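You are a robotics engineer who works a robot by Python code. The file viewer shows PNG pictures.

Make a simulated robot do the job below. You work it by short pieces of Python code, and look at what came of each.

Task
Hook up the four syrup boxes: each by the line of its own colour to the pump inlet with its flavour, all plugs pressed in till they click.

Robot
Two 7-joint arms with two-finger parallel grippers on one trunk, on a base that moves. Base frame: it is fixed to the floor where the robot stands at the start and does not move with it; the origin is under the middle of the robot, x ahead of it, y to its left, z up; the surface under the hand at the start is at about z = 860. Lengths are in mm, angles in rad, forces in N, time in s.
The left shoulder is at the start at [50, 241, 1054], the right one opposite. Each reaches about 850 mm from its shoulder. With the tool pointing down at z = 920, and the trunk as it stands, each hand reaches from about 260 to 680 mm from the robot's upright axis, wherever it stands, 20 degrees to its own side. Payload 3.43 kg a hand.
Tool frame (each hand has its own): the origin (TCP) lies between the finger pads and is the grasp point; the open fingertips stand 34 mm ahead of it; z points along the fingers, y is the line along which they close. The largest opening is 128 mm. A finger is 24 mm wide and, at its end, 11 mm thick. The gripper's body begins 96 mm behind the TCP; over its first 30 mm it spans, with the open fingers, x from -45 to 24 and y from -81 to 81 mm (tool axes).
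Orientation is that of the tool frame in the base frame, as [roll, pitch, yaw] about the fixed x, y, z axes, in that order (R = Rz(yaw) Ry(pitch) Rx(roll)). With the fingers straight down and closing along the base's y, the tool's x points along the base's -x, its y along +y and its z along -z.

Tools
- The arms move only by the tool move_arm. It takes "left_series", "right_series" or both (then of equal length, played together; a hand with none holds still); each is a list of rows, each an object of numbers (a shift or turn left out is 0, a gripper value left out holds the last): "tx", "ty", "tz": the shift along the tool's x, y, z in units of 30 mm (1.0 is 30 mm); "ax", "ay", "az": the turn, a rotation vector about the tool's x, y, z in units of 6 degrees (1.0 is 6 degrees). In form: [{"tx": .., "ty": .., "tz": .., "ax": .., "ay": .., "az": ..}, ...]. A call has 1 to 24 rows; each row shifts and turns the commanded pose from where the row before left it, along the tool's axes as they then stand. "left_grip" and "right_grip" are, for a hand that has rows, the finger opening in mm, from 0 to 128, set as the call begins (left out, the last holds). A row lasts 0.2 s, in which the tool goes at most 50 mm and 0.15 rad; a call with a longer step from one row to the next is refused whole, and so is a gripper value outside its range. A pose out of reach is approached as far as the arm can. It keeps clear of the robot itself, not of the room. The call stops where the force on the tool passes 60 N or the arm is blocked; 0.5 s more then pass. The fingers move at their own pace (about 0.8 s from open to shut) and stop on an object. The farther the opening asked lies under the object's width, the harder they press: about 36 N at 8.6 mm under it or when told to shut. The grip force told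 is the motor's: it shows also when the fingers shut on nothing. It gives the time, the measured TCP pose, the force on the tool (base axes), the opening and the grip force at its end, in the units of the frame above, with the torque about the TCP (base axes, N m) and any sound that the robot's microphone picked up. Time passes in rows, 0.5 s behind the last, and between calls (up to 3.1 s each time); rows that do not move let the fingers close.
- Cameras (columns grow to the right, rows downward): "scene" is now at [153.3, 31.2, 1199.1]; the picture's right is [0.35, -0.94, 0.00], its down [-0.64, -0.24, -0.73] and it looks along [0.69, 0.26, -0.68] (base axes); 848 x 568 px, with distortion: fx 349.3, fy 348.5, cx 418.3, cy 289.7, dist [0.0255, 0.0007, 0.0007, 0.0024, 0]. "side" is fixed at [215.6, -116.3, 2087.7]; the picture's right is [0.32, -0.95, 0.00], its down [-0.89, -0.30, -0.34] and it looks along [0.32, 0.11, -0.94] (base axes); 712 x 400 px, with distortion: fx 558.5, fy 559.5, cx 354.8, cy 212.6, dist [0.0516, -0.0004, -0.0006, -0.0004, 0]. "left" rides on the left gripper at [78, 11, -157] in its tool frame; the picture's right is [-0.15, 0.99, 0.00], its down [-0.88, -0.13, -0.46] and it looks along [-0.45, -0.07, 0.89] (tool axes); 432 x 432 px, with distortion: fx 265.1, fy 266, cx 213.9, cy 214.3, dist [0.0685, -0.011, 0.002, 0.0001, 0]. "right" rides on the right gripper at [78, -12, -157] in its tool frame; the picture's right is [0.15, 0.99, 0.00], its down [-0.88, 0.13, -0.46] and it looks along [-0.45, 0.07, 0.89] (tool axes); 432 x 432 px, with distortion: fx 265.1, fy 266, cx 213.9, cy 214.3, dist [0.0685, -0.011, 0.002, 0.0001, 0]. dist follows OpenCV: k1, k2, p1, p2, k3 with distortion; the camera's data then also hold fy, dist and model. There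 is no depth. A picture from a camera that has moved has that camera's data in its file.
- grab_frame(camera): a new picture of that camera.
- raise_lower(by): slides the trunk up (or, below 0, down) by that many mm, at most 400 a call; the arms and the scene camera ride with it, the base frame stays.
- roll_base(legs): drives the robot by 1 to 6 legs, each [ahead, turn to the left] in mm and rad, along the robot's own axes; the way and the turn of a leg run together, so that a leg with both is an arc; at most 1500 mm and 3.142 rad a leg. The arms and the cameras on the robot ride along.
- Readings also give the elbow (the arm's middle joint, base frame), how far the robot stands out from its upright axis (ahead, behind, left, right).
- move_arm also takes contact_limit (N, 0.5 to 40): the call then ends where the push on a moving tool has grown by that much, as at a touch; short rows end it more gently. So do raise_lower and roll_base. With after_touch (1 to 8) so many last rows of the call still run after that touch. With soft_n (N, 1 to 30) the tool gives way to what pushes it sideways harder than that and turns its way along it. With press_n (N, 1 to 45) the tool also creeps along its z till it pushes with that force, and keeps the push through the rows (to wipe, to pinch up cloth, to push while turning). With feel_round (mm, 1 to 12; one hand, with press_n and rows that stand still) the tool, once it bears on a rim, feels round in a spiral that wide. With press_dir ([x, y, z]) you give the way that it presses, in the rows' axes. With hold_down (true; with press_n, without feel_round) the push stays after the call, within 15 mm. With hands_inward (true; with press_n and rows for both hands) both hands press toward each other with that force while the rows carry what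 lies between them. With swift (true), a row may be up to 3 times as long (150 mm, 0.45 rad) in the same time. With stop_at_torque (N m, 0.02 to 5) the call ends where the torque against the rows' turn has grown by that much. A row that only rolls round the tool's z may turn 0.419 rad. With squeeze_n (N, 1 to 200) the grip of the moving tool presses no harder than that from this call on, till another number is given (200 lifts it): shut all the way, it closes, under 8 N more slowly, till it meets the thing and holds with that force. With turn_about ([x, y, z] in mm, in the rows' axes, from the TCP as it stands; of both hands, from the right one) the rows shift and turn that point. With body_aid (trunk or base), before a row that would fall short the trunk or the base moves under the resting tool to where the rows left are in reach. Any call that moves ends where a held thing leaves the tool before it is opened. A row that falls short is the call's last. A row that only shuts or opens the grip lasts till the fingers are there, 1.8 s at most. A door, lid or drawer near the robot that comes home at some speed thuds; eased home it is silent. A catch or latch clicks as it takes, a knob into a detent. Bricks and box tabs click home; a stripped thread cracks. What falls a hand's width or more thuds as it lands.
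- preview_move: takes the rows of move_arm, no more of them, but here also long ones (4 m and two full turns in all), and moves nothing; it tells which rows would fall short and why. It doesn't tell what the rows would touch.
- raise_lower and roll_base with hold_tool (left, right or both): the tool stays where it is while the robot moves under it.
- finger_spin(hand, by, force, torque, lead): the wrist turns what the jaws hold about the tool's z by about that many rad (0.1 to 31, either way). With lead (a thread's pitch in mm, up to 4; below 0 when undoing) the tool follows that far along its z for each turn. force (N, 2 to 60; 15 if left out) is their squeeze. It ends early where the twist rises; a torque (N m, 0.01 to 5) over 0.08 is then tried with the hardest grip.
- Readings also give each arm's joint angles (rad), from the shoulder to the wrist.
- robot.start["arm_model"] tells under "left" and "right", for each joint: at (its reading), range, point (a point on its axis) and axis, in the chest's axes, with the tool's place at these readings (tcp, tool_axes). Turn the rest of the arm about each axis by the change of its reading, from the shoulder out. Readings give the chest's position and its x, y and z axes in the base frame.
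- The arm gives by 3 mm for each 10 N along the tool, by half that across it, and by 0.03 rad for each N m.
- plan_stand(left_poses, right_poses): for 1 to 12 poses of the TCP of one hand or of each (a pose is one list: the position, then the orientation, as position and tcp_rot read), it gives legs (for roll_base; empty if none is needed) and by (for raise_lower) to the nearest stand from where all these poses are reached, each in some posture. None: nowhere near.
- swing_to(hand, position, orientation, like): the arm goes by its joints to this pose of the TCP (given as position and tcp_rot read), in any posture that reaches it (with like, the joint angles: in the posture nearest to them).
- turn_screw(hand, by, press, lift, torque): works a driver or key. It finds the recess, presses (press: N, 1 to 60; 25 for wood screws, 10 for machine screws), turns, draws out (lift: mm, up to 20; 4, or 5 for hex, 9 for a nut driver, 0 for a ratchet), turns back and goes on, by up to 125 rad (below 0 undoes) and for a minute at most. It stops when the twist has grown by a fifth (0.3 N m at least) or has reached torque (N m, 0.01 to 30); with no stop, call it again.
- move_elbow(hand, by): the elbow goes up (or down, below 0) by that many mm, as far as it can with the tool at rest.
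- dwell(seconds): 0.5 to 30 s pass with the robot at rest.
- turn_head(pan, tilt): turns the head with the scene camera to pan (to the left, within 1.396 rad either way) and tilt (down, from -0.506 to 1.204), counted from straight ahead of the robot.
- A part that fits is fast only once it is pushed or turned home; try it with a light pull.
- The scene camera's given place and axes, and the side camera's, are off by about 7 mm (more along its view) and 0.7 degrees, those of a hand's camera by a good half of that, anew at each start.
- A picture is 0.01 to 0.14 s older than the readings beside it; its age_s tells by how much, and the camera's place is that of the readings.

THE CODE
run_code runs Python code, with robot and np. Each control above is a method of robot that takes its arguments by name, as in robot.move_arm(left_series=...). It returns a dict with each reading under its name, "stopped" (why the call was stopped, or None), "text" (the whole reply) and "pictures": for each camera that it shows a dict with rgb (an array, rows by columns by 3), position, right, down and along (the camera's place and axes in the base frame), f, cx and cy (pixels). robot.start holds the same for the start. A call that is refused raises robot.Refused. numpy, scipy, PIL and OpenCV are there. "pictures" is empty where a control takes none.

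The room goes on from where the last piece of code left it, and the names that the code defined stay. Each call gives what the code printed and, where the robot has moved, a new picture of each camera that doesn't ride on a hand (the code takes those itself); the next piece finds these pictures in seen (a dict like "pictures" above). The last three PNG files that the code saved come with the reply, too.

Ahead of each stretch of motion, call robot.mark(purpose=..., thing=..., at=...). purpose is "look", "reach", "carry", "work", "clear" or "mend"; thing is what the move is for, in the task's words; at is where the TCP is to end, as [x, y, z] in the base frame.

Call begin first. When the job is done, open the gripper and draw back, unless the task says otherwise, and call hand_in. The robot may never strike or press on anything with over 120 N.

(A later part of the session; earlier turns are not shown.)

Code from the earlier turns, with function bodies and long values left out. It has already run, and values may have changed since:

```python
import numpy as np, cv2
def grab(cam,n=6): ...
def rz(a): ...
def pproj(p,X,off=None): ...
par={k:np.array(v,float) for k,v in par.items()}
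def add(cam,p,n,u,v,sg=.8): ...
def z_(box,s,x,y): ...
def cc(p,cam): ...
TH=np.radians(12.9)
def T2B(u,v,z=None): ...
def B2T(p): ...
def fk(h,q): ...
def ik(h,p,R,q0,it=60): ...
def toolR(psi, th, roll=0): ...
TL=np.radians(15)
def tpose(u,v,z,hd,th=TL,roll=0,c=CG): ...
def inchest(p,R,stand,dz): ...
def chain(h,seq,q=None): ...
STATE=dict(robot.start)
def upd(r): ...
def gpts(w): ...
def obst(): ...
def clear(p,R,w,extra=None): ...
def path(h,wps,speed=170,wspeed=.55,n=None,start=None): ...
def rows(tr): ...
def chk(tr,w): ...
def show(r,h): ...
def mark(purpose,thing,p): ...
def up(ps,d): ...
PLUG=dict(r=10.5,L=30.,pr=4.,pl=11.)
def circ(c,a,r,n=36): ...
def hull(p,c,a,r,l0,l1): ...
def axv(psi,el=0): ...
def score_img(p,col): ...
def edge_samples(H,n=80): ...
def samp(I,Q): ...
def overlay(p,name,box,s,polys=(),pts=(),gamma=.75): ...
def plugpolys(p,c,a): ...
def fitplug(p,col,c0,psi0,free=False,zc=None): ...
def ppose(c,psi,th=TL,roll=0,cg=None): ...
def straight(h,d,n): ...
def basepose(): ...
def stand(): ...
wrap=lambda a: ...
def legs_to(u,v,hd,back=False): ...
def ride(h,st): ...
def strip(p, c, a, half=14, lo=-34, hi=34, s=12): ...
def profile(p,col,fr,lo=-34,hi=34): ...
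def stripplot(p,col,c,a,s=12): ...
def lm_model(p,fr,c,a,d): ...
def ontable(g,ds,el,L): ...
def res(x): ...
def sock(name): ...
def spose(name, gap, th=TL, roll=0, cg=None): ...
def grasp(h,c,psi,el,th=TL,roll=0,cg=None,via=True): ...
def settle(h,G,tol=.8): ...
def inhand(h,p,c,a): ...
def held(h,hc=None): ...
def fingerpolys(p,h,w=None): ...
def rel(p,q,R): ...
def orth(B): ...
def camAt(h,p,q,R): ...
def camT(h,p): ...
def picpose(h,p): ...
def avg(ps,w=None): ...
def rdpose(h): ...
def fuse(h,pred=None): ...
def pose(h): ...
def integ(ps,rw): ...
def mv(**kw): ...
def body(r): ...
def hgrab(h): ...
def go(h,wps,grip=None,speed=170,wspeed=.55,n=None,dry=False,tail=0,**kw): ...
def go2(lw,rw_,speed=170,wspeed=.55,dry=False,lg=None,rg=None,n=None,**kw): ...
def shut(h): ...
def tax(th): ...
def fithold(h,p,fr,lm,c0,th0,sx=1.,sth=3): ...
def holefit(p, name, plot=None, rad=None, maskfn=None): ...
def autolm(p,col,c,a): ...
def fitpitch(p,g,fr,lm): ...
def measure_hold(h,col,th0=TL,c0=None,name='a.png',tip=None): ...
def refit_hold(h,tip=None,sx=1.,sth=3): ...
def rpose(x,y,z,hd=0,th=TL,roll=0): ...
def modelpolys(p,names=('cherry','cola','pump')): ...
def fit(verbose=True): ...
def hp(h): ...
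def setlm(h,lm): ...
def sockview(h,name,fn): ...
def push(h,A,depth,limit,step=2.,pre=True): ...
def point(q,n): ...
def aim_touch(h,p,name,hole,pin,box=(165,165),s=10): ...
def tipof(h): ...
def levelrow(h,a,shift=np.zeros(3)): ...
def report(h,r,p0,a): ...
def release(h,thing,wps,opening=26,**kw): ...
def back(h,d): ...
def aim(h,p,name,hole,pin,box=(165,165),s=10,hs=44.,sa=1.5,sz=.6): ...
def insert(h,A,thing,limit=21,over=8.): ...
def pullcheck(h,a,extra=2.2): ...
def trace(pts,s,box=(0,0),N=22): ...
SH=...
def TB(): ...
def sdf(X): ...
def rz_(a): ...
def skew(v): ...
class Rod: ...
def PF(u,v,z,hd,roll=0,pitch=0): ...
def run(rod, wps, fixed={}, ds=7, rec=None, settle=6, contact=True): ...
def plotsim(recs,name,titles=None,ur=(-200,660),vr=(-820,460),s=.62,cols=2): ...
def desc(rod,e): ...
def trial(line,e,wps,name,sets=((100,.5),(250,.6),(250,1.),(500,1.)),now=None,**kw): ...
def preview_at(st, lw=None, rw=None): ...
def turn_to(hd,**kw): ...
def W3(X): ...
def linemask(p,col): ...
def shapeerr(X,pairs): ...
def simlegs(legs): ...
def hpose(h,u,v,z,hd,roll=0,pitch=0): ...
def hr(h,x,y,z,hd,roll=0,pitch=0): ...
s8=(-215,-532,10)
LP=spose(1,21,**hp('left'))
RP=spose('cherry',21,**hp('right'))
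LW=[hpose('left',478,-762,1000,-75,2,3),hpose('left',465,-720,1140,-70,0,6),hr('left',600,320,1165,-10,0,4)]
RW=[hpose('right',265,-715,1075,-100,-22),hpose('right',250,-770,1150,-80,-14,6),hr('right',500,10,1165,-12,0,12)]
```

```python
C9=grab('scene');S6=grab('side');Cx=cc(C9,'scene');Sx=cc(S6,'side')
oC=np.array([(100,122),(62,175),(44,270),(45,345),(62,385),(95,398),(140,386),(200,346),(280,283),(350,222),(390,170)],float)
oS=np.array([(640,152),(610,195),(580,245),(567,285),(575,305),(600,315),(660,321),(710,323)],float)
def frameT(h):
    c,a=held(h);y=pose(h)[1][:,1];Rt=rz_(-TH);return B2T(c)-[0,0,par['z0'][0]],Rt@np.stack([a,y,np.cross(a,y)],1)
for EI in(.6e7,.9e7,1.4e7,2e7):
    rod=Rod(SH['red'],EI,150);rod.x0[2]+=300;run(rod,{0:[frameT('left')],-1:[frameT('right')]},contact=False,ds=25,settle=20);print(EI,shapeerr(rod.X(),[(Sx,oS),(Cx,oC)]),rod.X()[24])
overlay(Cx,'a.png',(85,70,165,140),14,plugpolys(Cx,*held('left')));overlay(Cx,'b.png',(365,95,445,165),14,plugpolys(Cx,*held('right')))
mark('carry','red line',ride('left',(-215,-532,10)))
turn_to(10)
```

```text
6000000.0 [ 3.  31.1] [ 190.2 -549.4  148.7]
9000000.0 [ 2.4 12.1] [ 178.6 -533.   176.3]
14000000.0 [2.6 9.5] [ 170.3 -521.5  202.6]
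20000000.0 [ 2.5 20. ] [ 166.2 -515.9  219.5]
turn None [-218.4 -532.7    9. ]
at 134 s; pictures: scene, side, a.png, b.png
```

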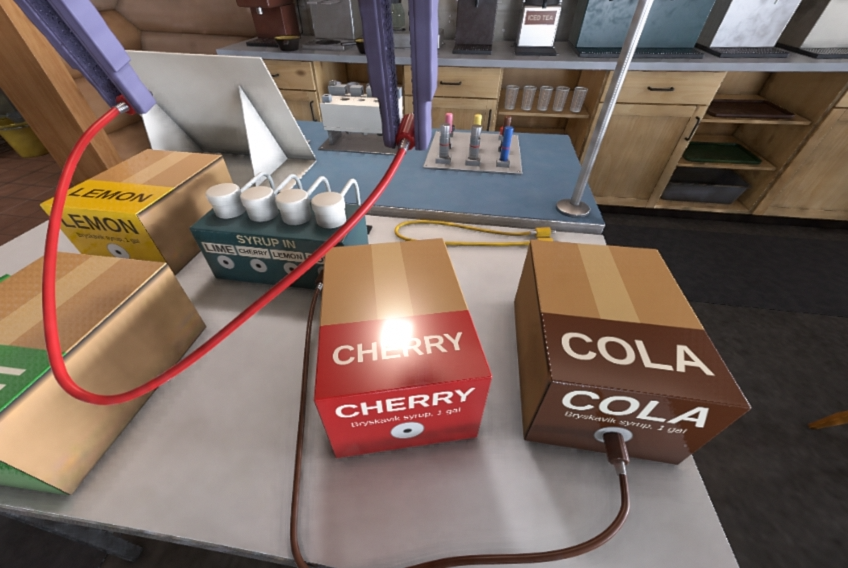

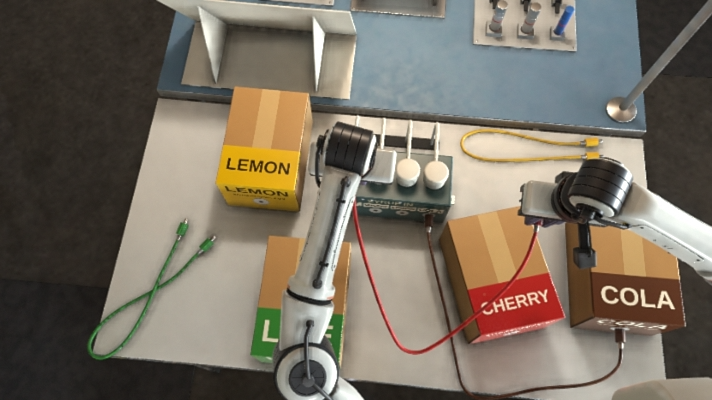

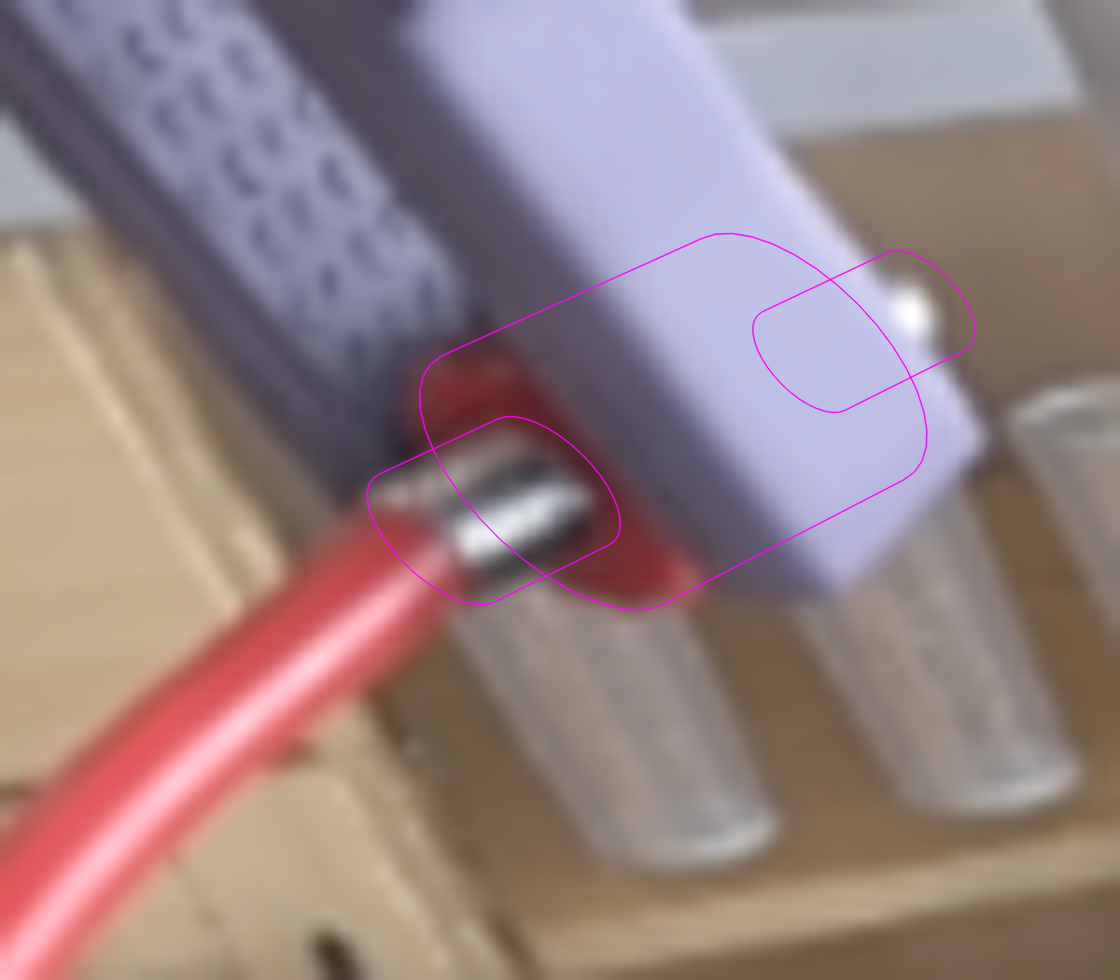

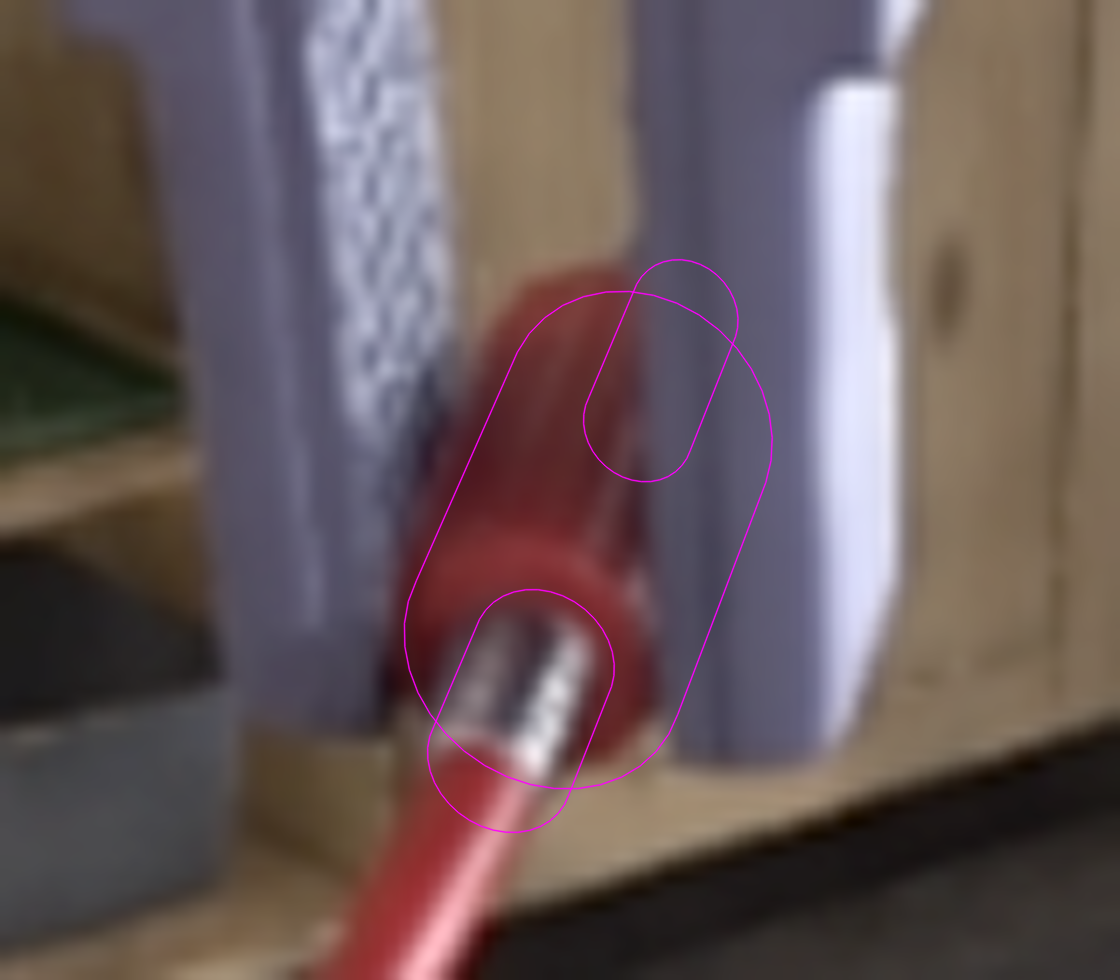

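```python
def spose(name,gap,th=TL,roll=0,cg=None,hs=44.):
    h,psi=sock(name);h=h.copy();h[2]=par['z0'][0]+hs;return ppose(h-axv(psi)*(gap+PLUG['L']/2),psi,th,roll,cg)
LP=spose(1,21,**hp('left'));RP=spose('cherry',21,**hp('right'))
LW=[hpose('left',305,-160,1080,0),hpose('left',300,-166,960,0),hpose('left',312,-163,910,0),LP]
RW=[hpose('right',170,-462,1110,10,0,6),hpose('right',80,-478,1030,17),hpose('right',72,-480,925,17.6),RP]
go2(LW,RW,dry=True,speed=140)
```

```text
rows 17 clear {'table': 37, 'lime': 22, 'pump': 28, 'heads': 46}
rows 17 clear {'table': 38, 'cherry': 22}
hand gap 142
every row is in reach
at 137 s; pictures: scene, side
```

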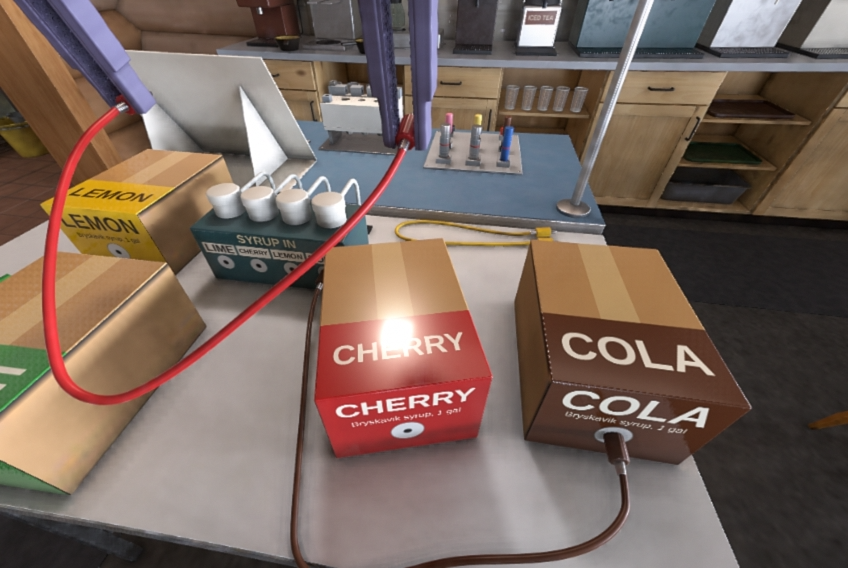

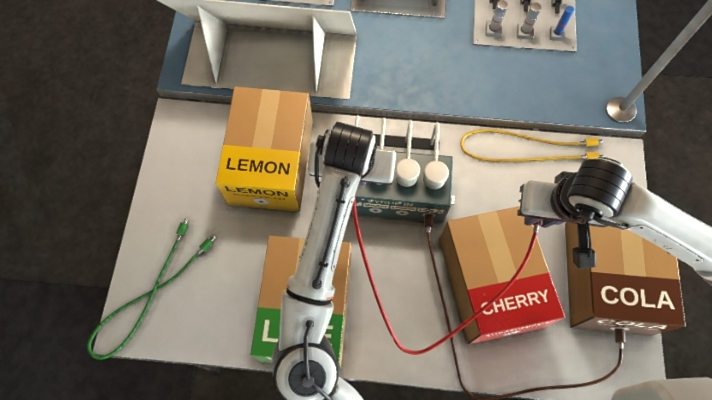

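```python
mark('carry','red line plugs to the cherry inlet and cherry box',LP[0])
go2(LW,RW,speed=140)
L18=sockview('left',1,'a.png');R9=sockview('right','cherry','b.png')
```

```text
rows 17 clear {'table': 37, 'lime': 22, 'pump': 28, 'heads': 46}
rows 17 clear {'table': 38, 'cherry': 22}
hand gap 142
stopped None | t 141.1 left [613.5 -24.8 932.5] T [ 320.1 -161.1  932.5] rot [-3.137, 0.211, -2.918] F [-0.7, -0.8, 1.0] w 17.5 35.9 elb [269.2, 11.0, 1192.8]
stopped None | t 141.1 right [ 455.  -385.1  930.9] T [  85.2 -477.   930.9] rot [3.134, -0.018, -2.612] F [-1.0, 2.0, -0.5] w 17.6 35.7 elb [603.0, -644.9, 1207.9]
  err [-0.1  1.  -0.2] [ 0.1  0.1 -0.6]
at 142 s; pictures: scene, side, a.png, b.png
```

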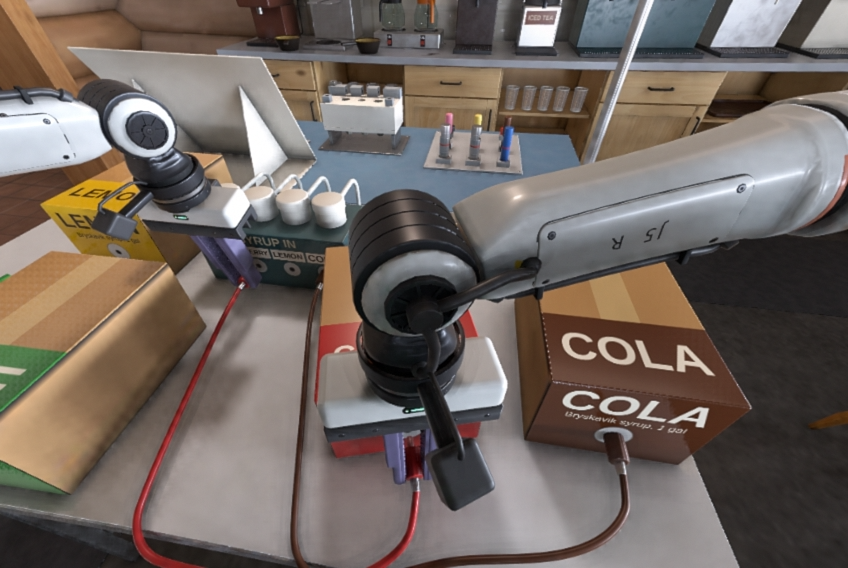

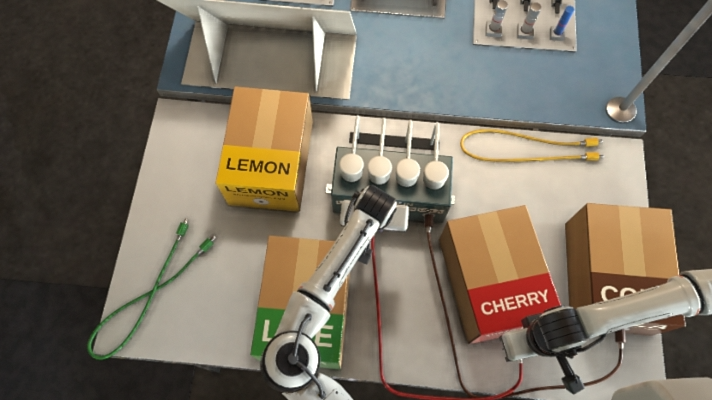

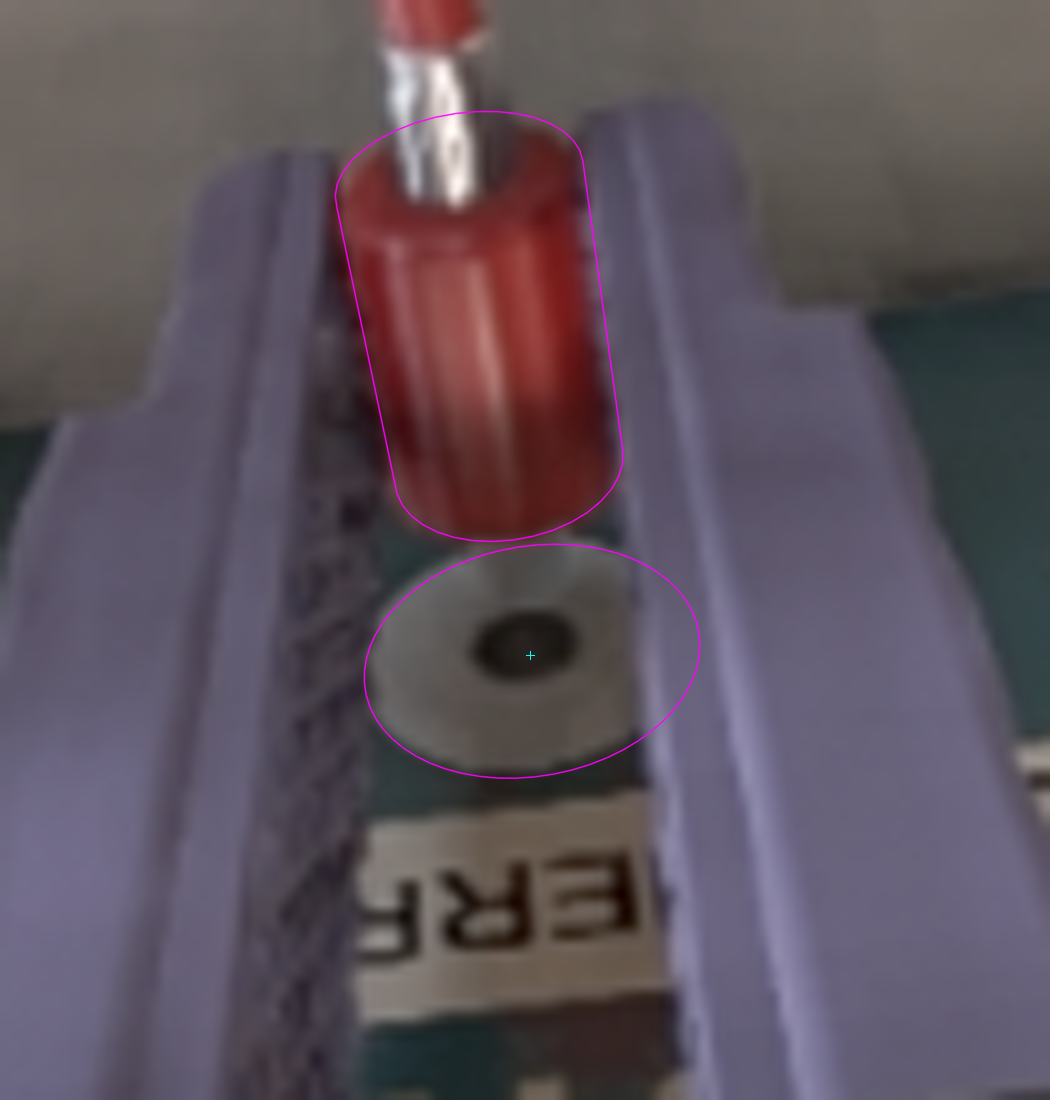

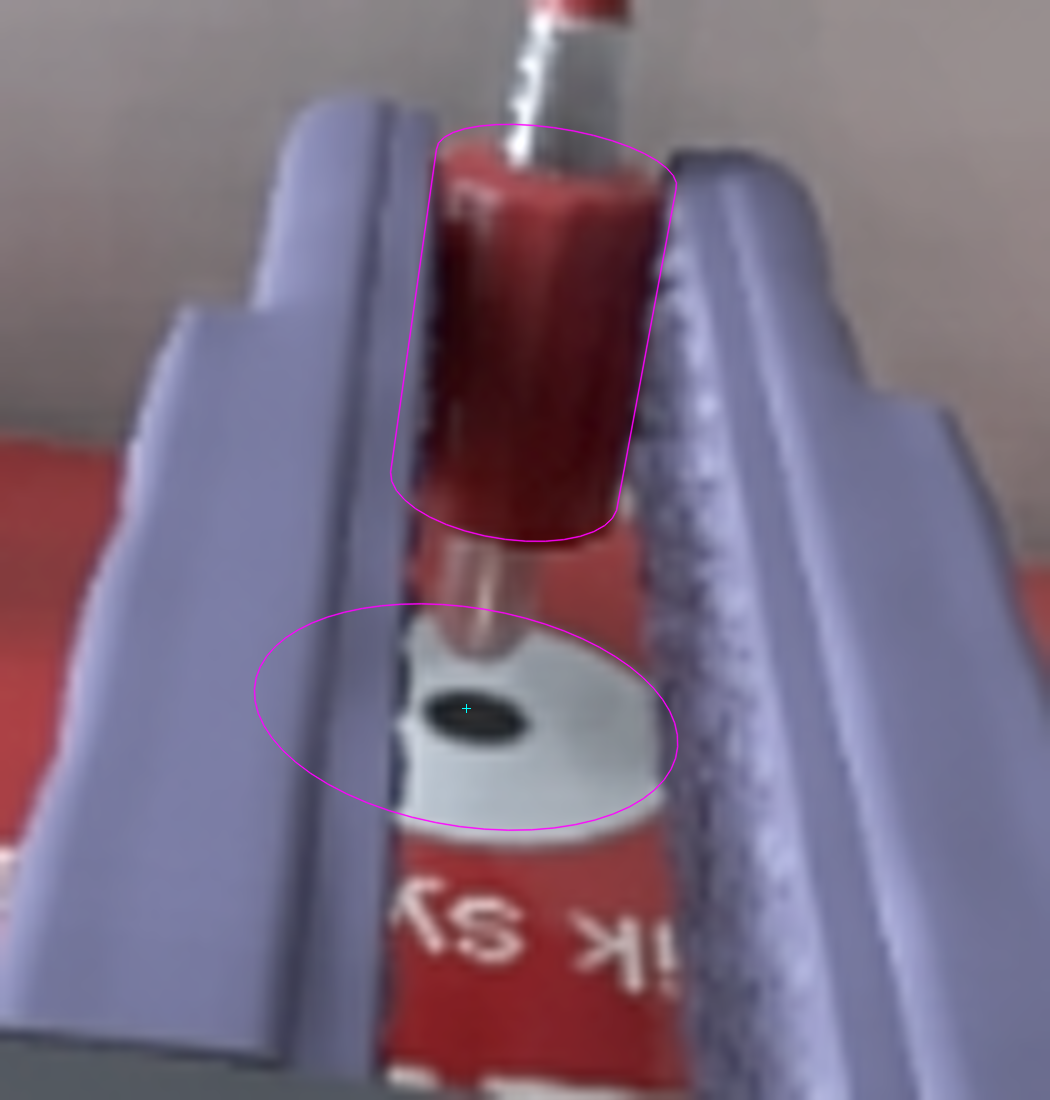

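```python
AL=aim('left',L18,1,(525,646),(523,565));AR=aim('right',R9,'cherry',(476,717),(482,620))
r=insert('left',AL,'red line plug into the cherry inlet')
if 'snap' in r['text']:
    L19=sockview('left',1,'a.png');pullcheck('left',AL[2])
else: L19=sockview('left',1,'a.png')
```

```text
left 1 hole-model (axial,left,up) [-1.2 -0.3 -0.2] pin lat -0.2 | tip->hole [ 5.2 -1.   0. ] axis err deg (yaw,pitch) [-0.1 -0. ]
right cherry hole-model (axial,left,up) [0.4 0.8 0. ] pin lat -0.1 | tip->hole [6.8 0.8 0.7] axis err deg (yaw,pitch) [-0.1 -0.1]
went 15.5 side [ 0.  -0.1 -0.1] F axial -16.5 F [-16.4, -2.5, 2.3] M [-0.01, 0.25, 0.04] axis [-0.2  0.8  0.1]
  > time: 144.9
  > heard: snap
went -1.1 side [-0.1  0.6 -0.1] F axial 5.3 F [4.9, 2.4, -3.4] M [0.09, -0.04, 0.02] axis [ 0.1 -0.5  0.1]
  > time: 146.4
['left_mean force: [5.39, 3.33, -2.66]']
at 146 s; pictures: scene, side, a.png
```

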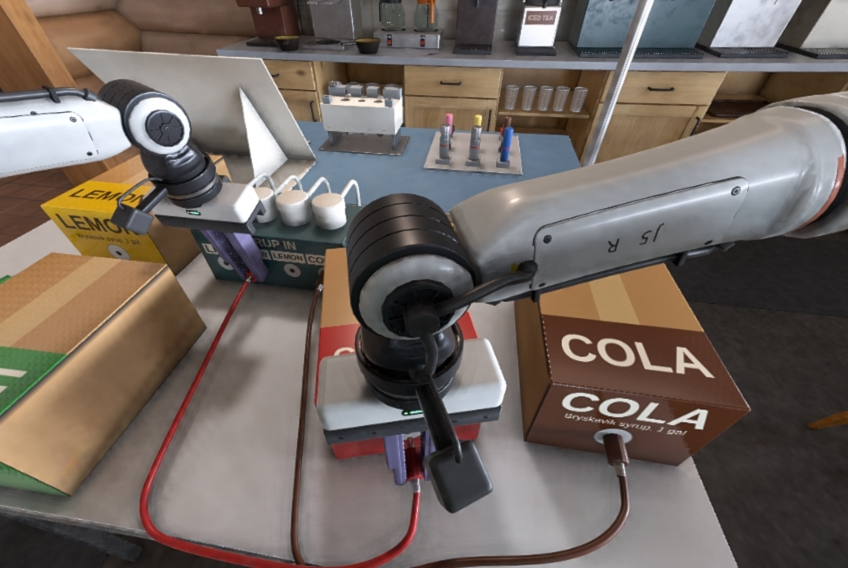

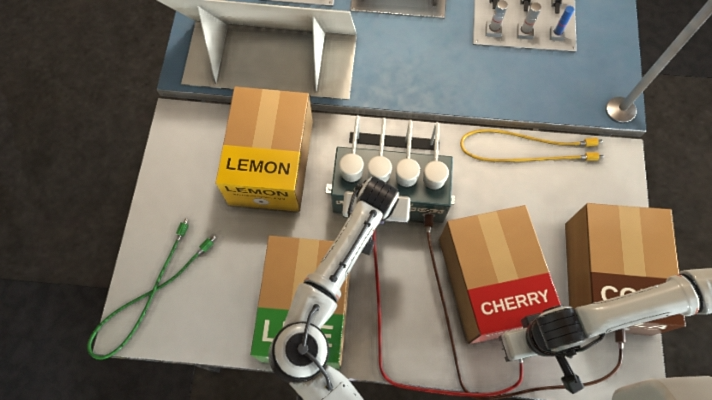

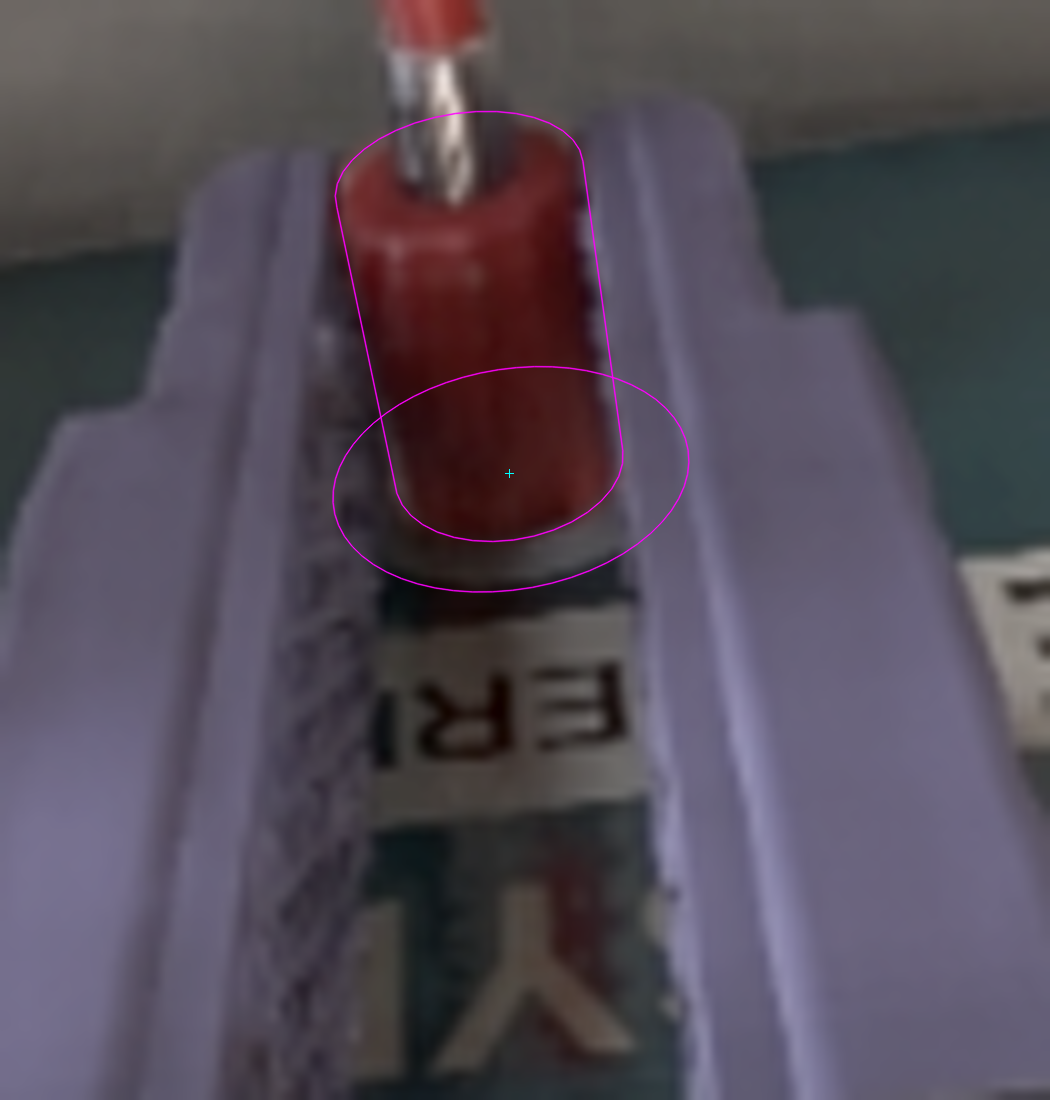

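```python
release('left','red line plug in the cherry inlet',[back('left',45),back('left',130),rpose(480,420,1130,-15)],opening=29)
R10=sockview('right','cherry','b.png')
def holepx(p,guess,box=(165,165),s=10,rad=7):
    u,v=z_(box,s,*guess);I=p['rgb'].astype(float).mean(2);Y,X=np.mgrid[:I.shape[0],:I.shape[1]]
    for _ in range(4):
        m=((X-u)**2/rad**2+(Y-v)**2/(rad*.72)**2<1);hi=np.percentile(I[m],85);lo=I[m].min();w=np.clip(((hi+lo)/2+ (hi-lo)*.15-I)/((hi-lo)*.3),0,1)*m;u,v=(w*X).sum()/w.sum(),(w*Y).sum()/w.sum()
    return (u-box[0]+.5)*s-.5,(v-box[1]+.5)*s-.5
print(holepx(R9,(476,717)),holepx(R10,(476,717)))
AR=aim('right',R10,'cherry',holepx(R10,(476,717)),(482,620))
r=insert('right',AR,'red line plug into the cherry box')
R11=sockview('right','cherry','a.png')
if 'snap' in r['text']: pullcheck('right',AR[2],1.5)
```

```text
open 29.5 [-0.2, -0.2, 0.0]
rows 13 clear {'table': 41, 'lime': 53, 'pump': 9, 'heads': 30}
stopped None | t 151.1 left [ 449.8   60.1 1157. ] T [ 179.5  -41.8 1157. ] rot [-3.134, 0.258, -3.022] F [0.7, -0.2, 0.6] w 29.5 0.0 elb [129.5, 36.7, 1235.0]
  err [-0.4 -0.2 -0.2] [-0.3  0.1 -0.1]
(np.float64(475.32781891133493), np.float64(716.992373051741)) (np.float64(476.53714285714284), np.float64(720.5161904761903))
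right cherry hole-model (axial,left,up) [-0.5  0.4 -0. ] pin lat -0.1 | tip->hole [6.6 0.8 1.6] axis err deg (yaw,pitch) [-0.1 -0.1]
went 3.4 side [ 0.1 -0.1 -1.2] F axial -1.6 F [-1.5, -0.6, -1.4] M [0.02, 0.06, -0.07] axis [-0.9  1.6  0.3]
  > time: 154.1
  > stopped in row 12 (right hand): the force on the tool changed by as much as was asked; the commanded pose now lies on the row's line, as far along as the tool got
at 154 s; pictures: scene, side, b.png, a.png
```

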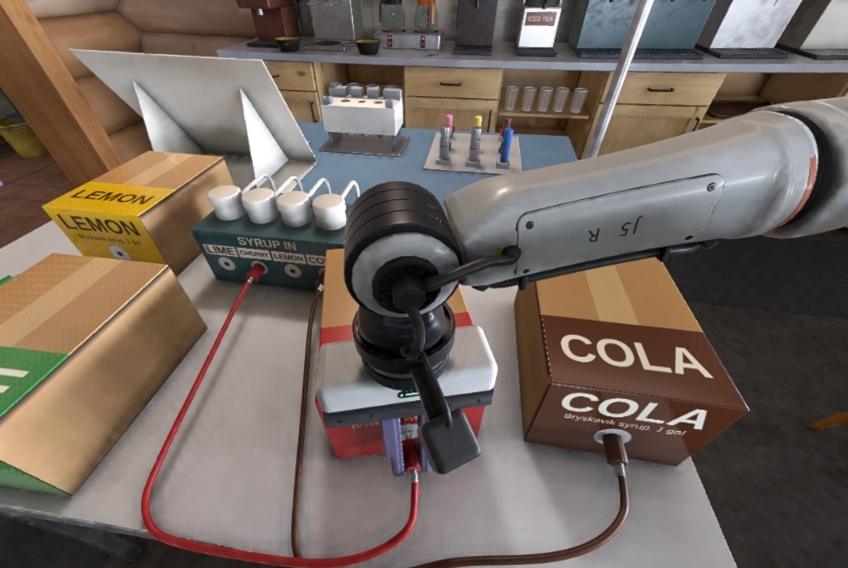

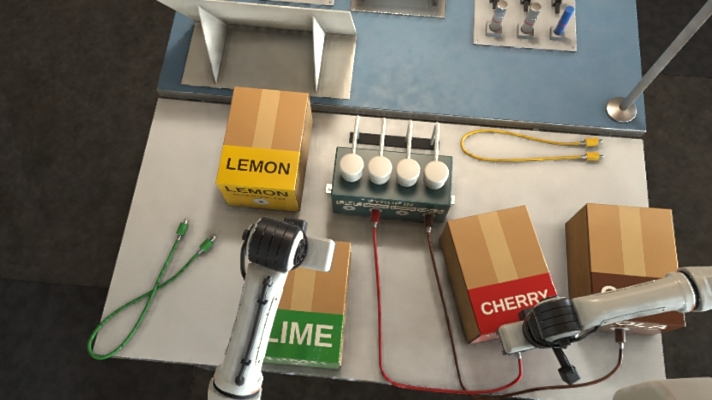

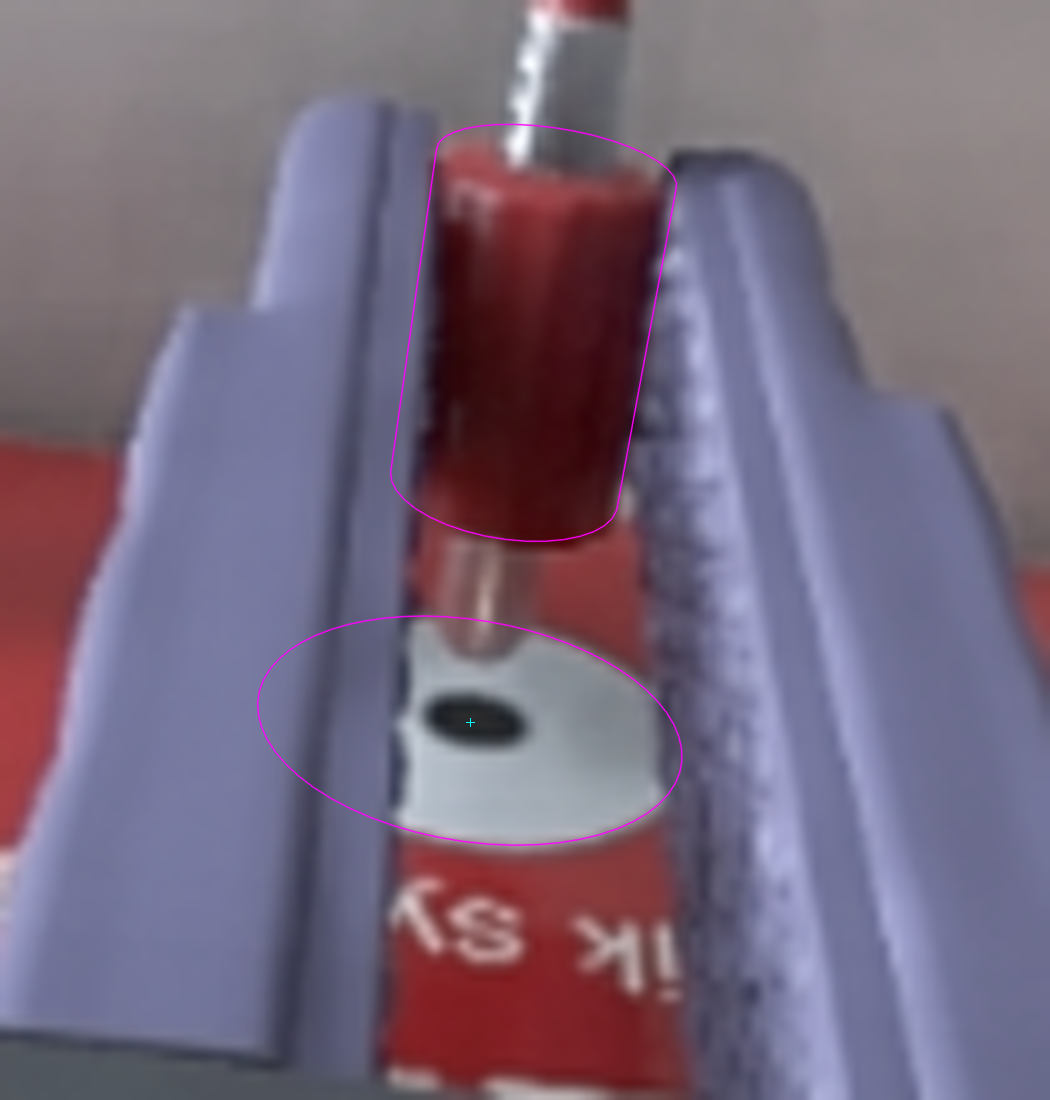

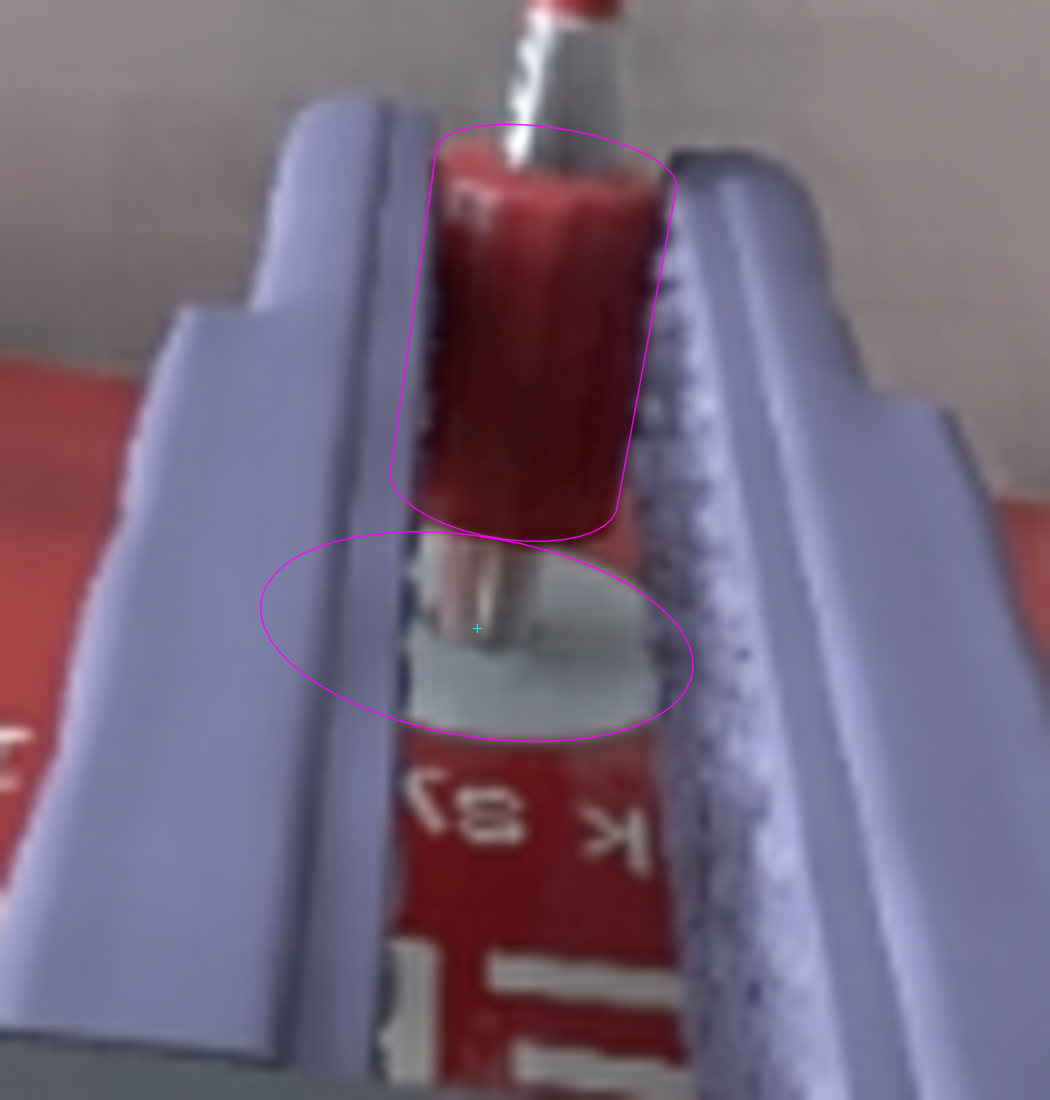

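```python
import inspect
np.set_printoptions(precision=2,suppress=True)
p=sockview('right','cherry','a.png')
pc=cc(p,'right')
overlay(pc,'b.png',(130,140,320,400),4,plugpolys(pc,*held('right')),[])
S=grab('scene')
print(held('right'),sock('cherry'),tipof('right'),STATE['right_ft_force'],STATE['right_wrist_torque'])
pcs=cc(S,'scene');uv=pproj(pcs,tipof('right'))[0];print(uv)
b=(int(uv[0])-50,int(uv[1])-40,int(uv[0])+50,int(uv[1])+40)
overlay(pcs,'c.png',b,10,plugpolys(pcs,*held('right'))[:1],[pproj(pcs,sock('cherry')[0])[0]])
```

```text
(array([ 464.23, -379.42,  902.48]), array([ 0.86,  0.51, -0.03])) (array([ 486.93, -366.29,  903.25]), np.float64(0.5330872345611288)) [ 488.48 -364.94  901.59] [-1.5, -0.6, -1.4] [0.02, 0.06, -0.07]
[407.1  430.58]
at 154 s; pictures: a.png, b.png, c.png
```

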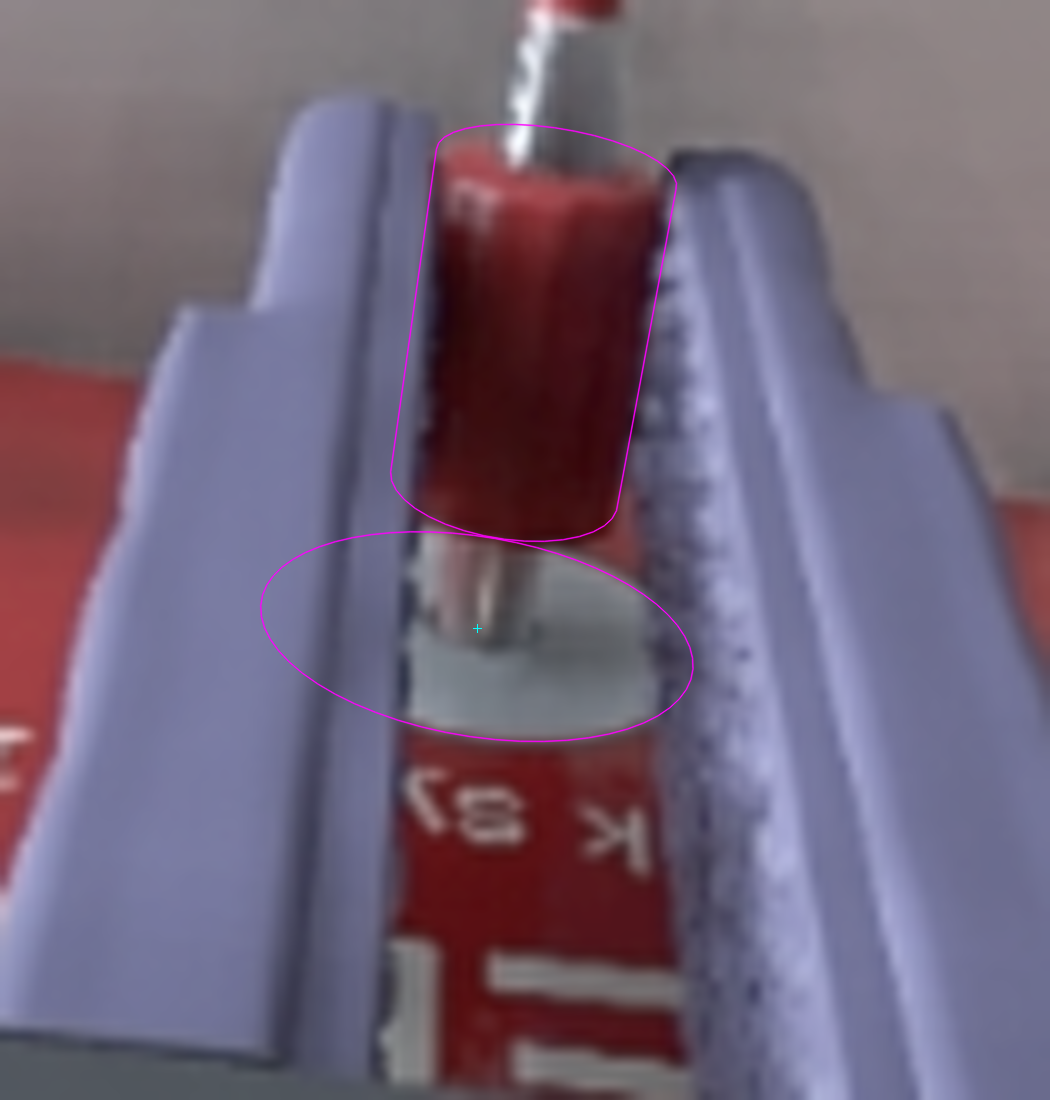

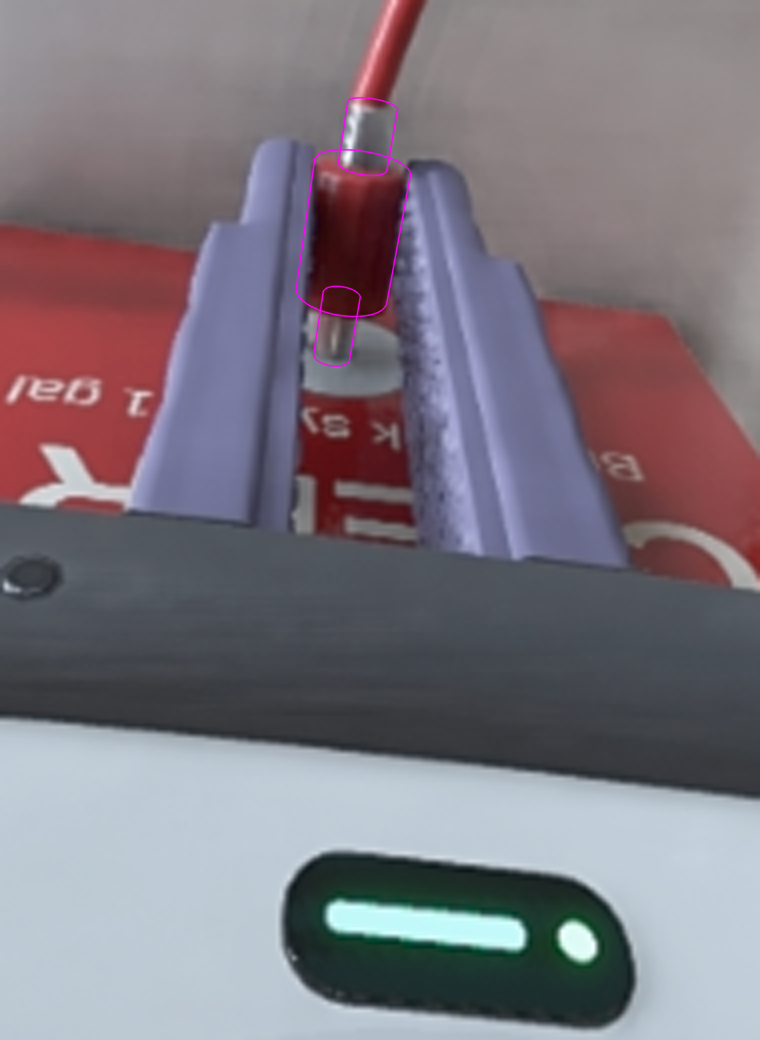

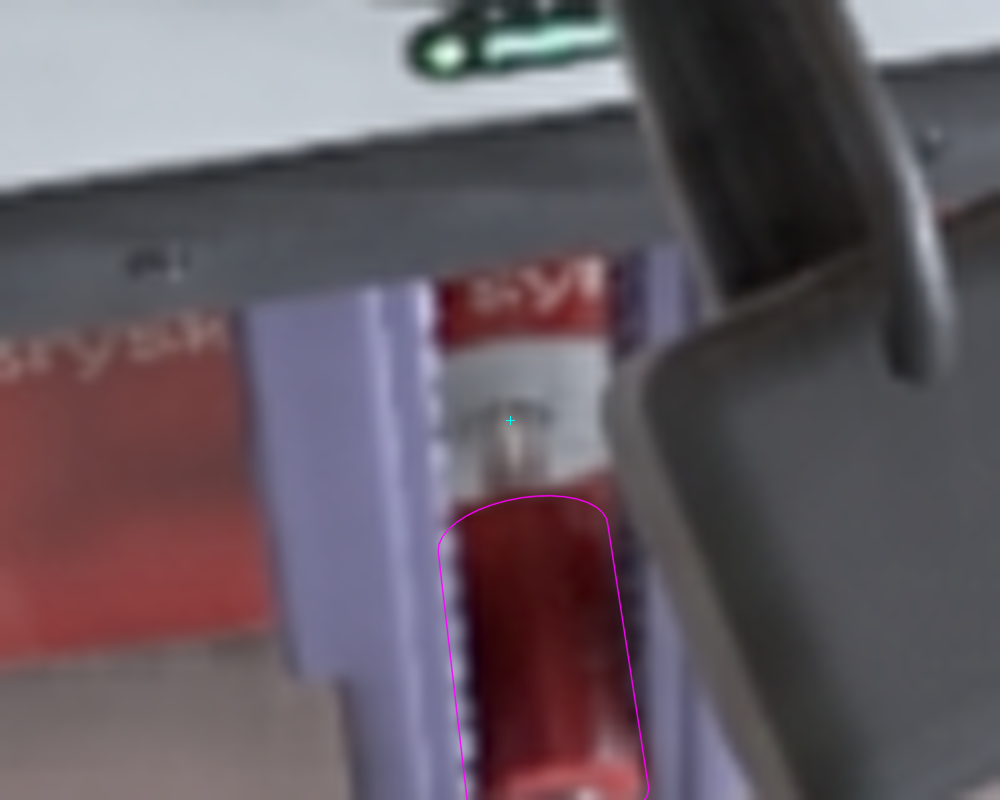

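```python
import cv2
from PIL import Image
def crop(p,box,s,fn,gain=1.0,gamma=1.0):
    I=p['rgb'][box[1]:box[3],box[0]:box[2]].astype(float)/255
    I=np.clip((I*gain),0,1)**gamma
    I=cv2.resize(I,None,fx=s,fy=s,interpolation=cv2.INTER_LANCZOS4)
    Image.fromarray((np.clip(I,0,1)*255).astype(np.uint8)).save(fn)
def avg(cam,n=6):
    ps=[grab(cam) for _ in range(n)];p=dict(ps[-1]);p['rgb']=np.mean([q['rgb'].astype(float) for q in ps],0).round().astype(np.uint8);return p
pa=avg('right');Sa=avg('scene')
crop(pa,(190,155,245,245),12,'a.png',1.2,.7)
crop(Sa,(385,415,435,505),12,'b.png',1.2,.7)
pcs=cc(Sa,'scene');overlay(pcs,'c.png',(385,415,435,505),12,plugpolys(pcs,*held('right')),[])
```

```text
at 154 s; pictures: a.png, b.png, c.png
```

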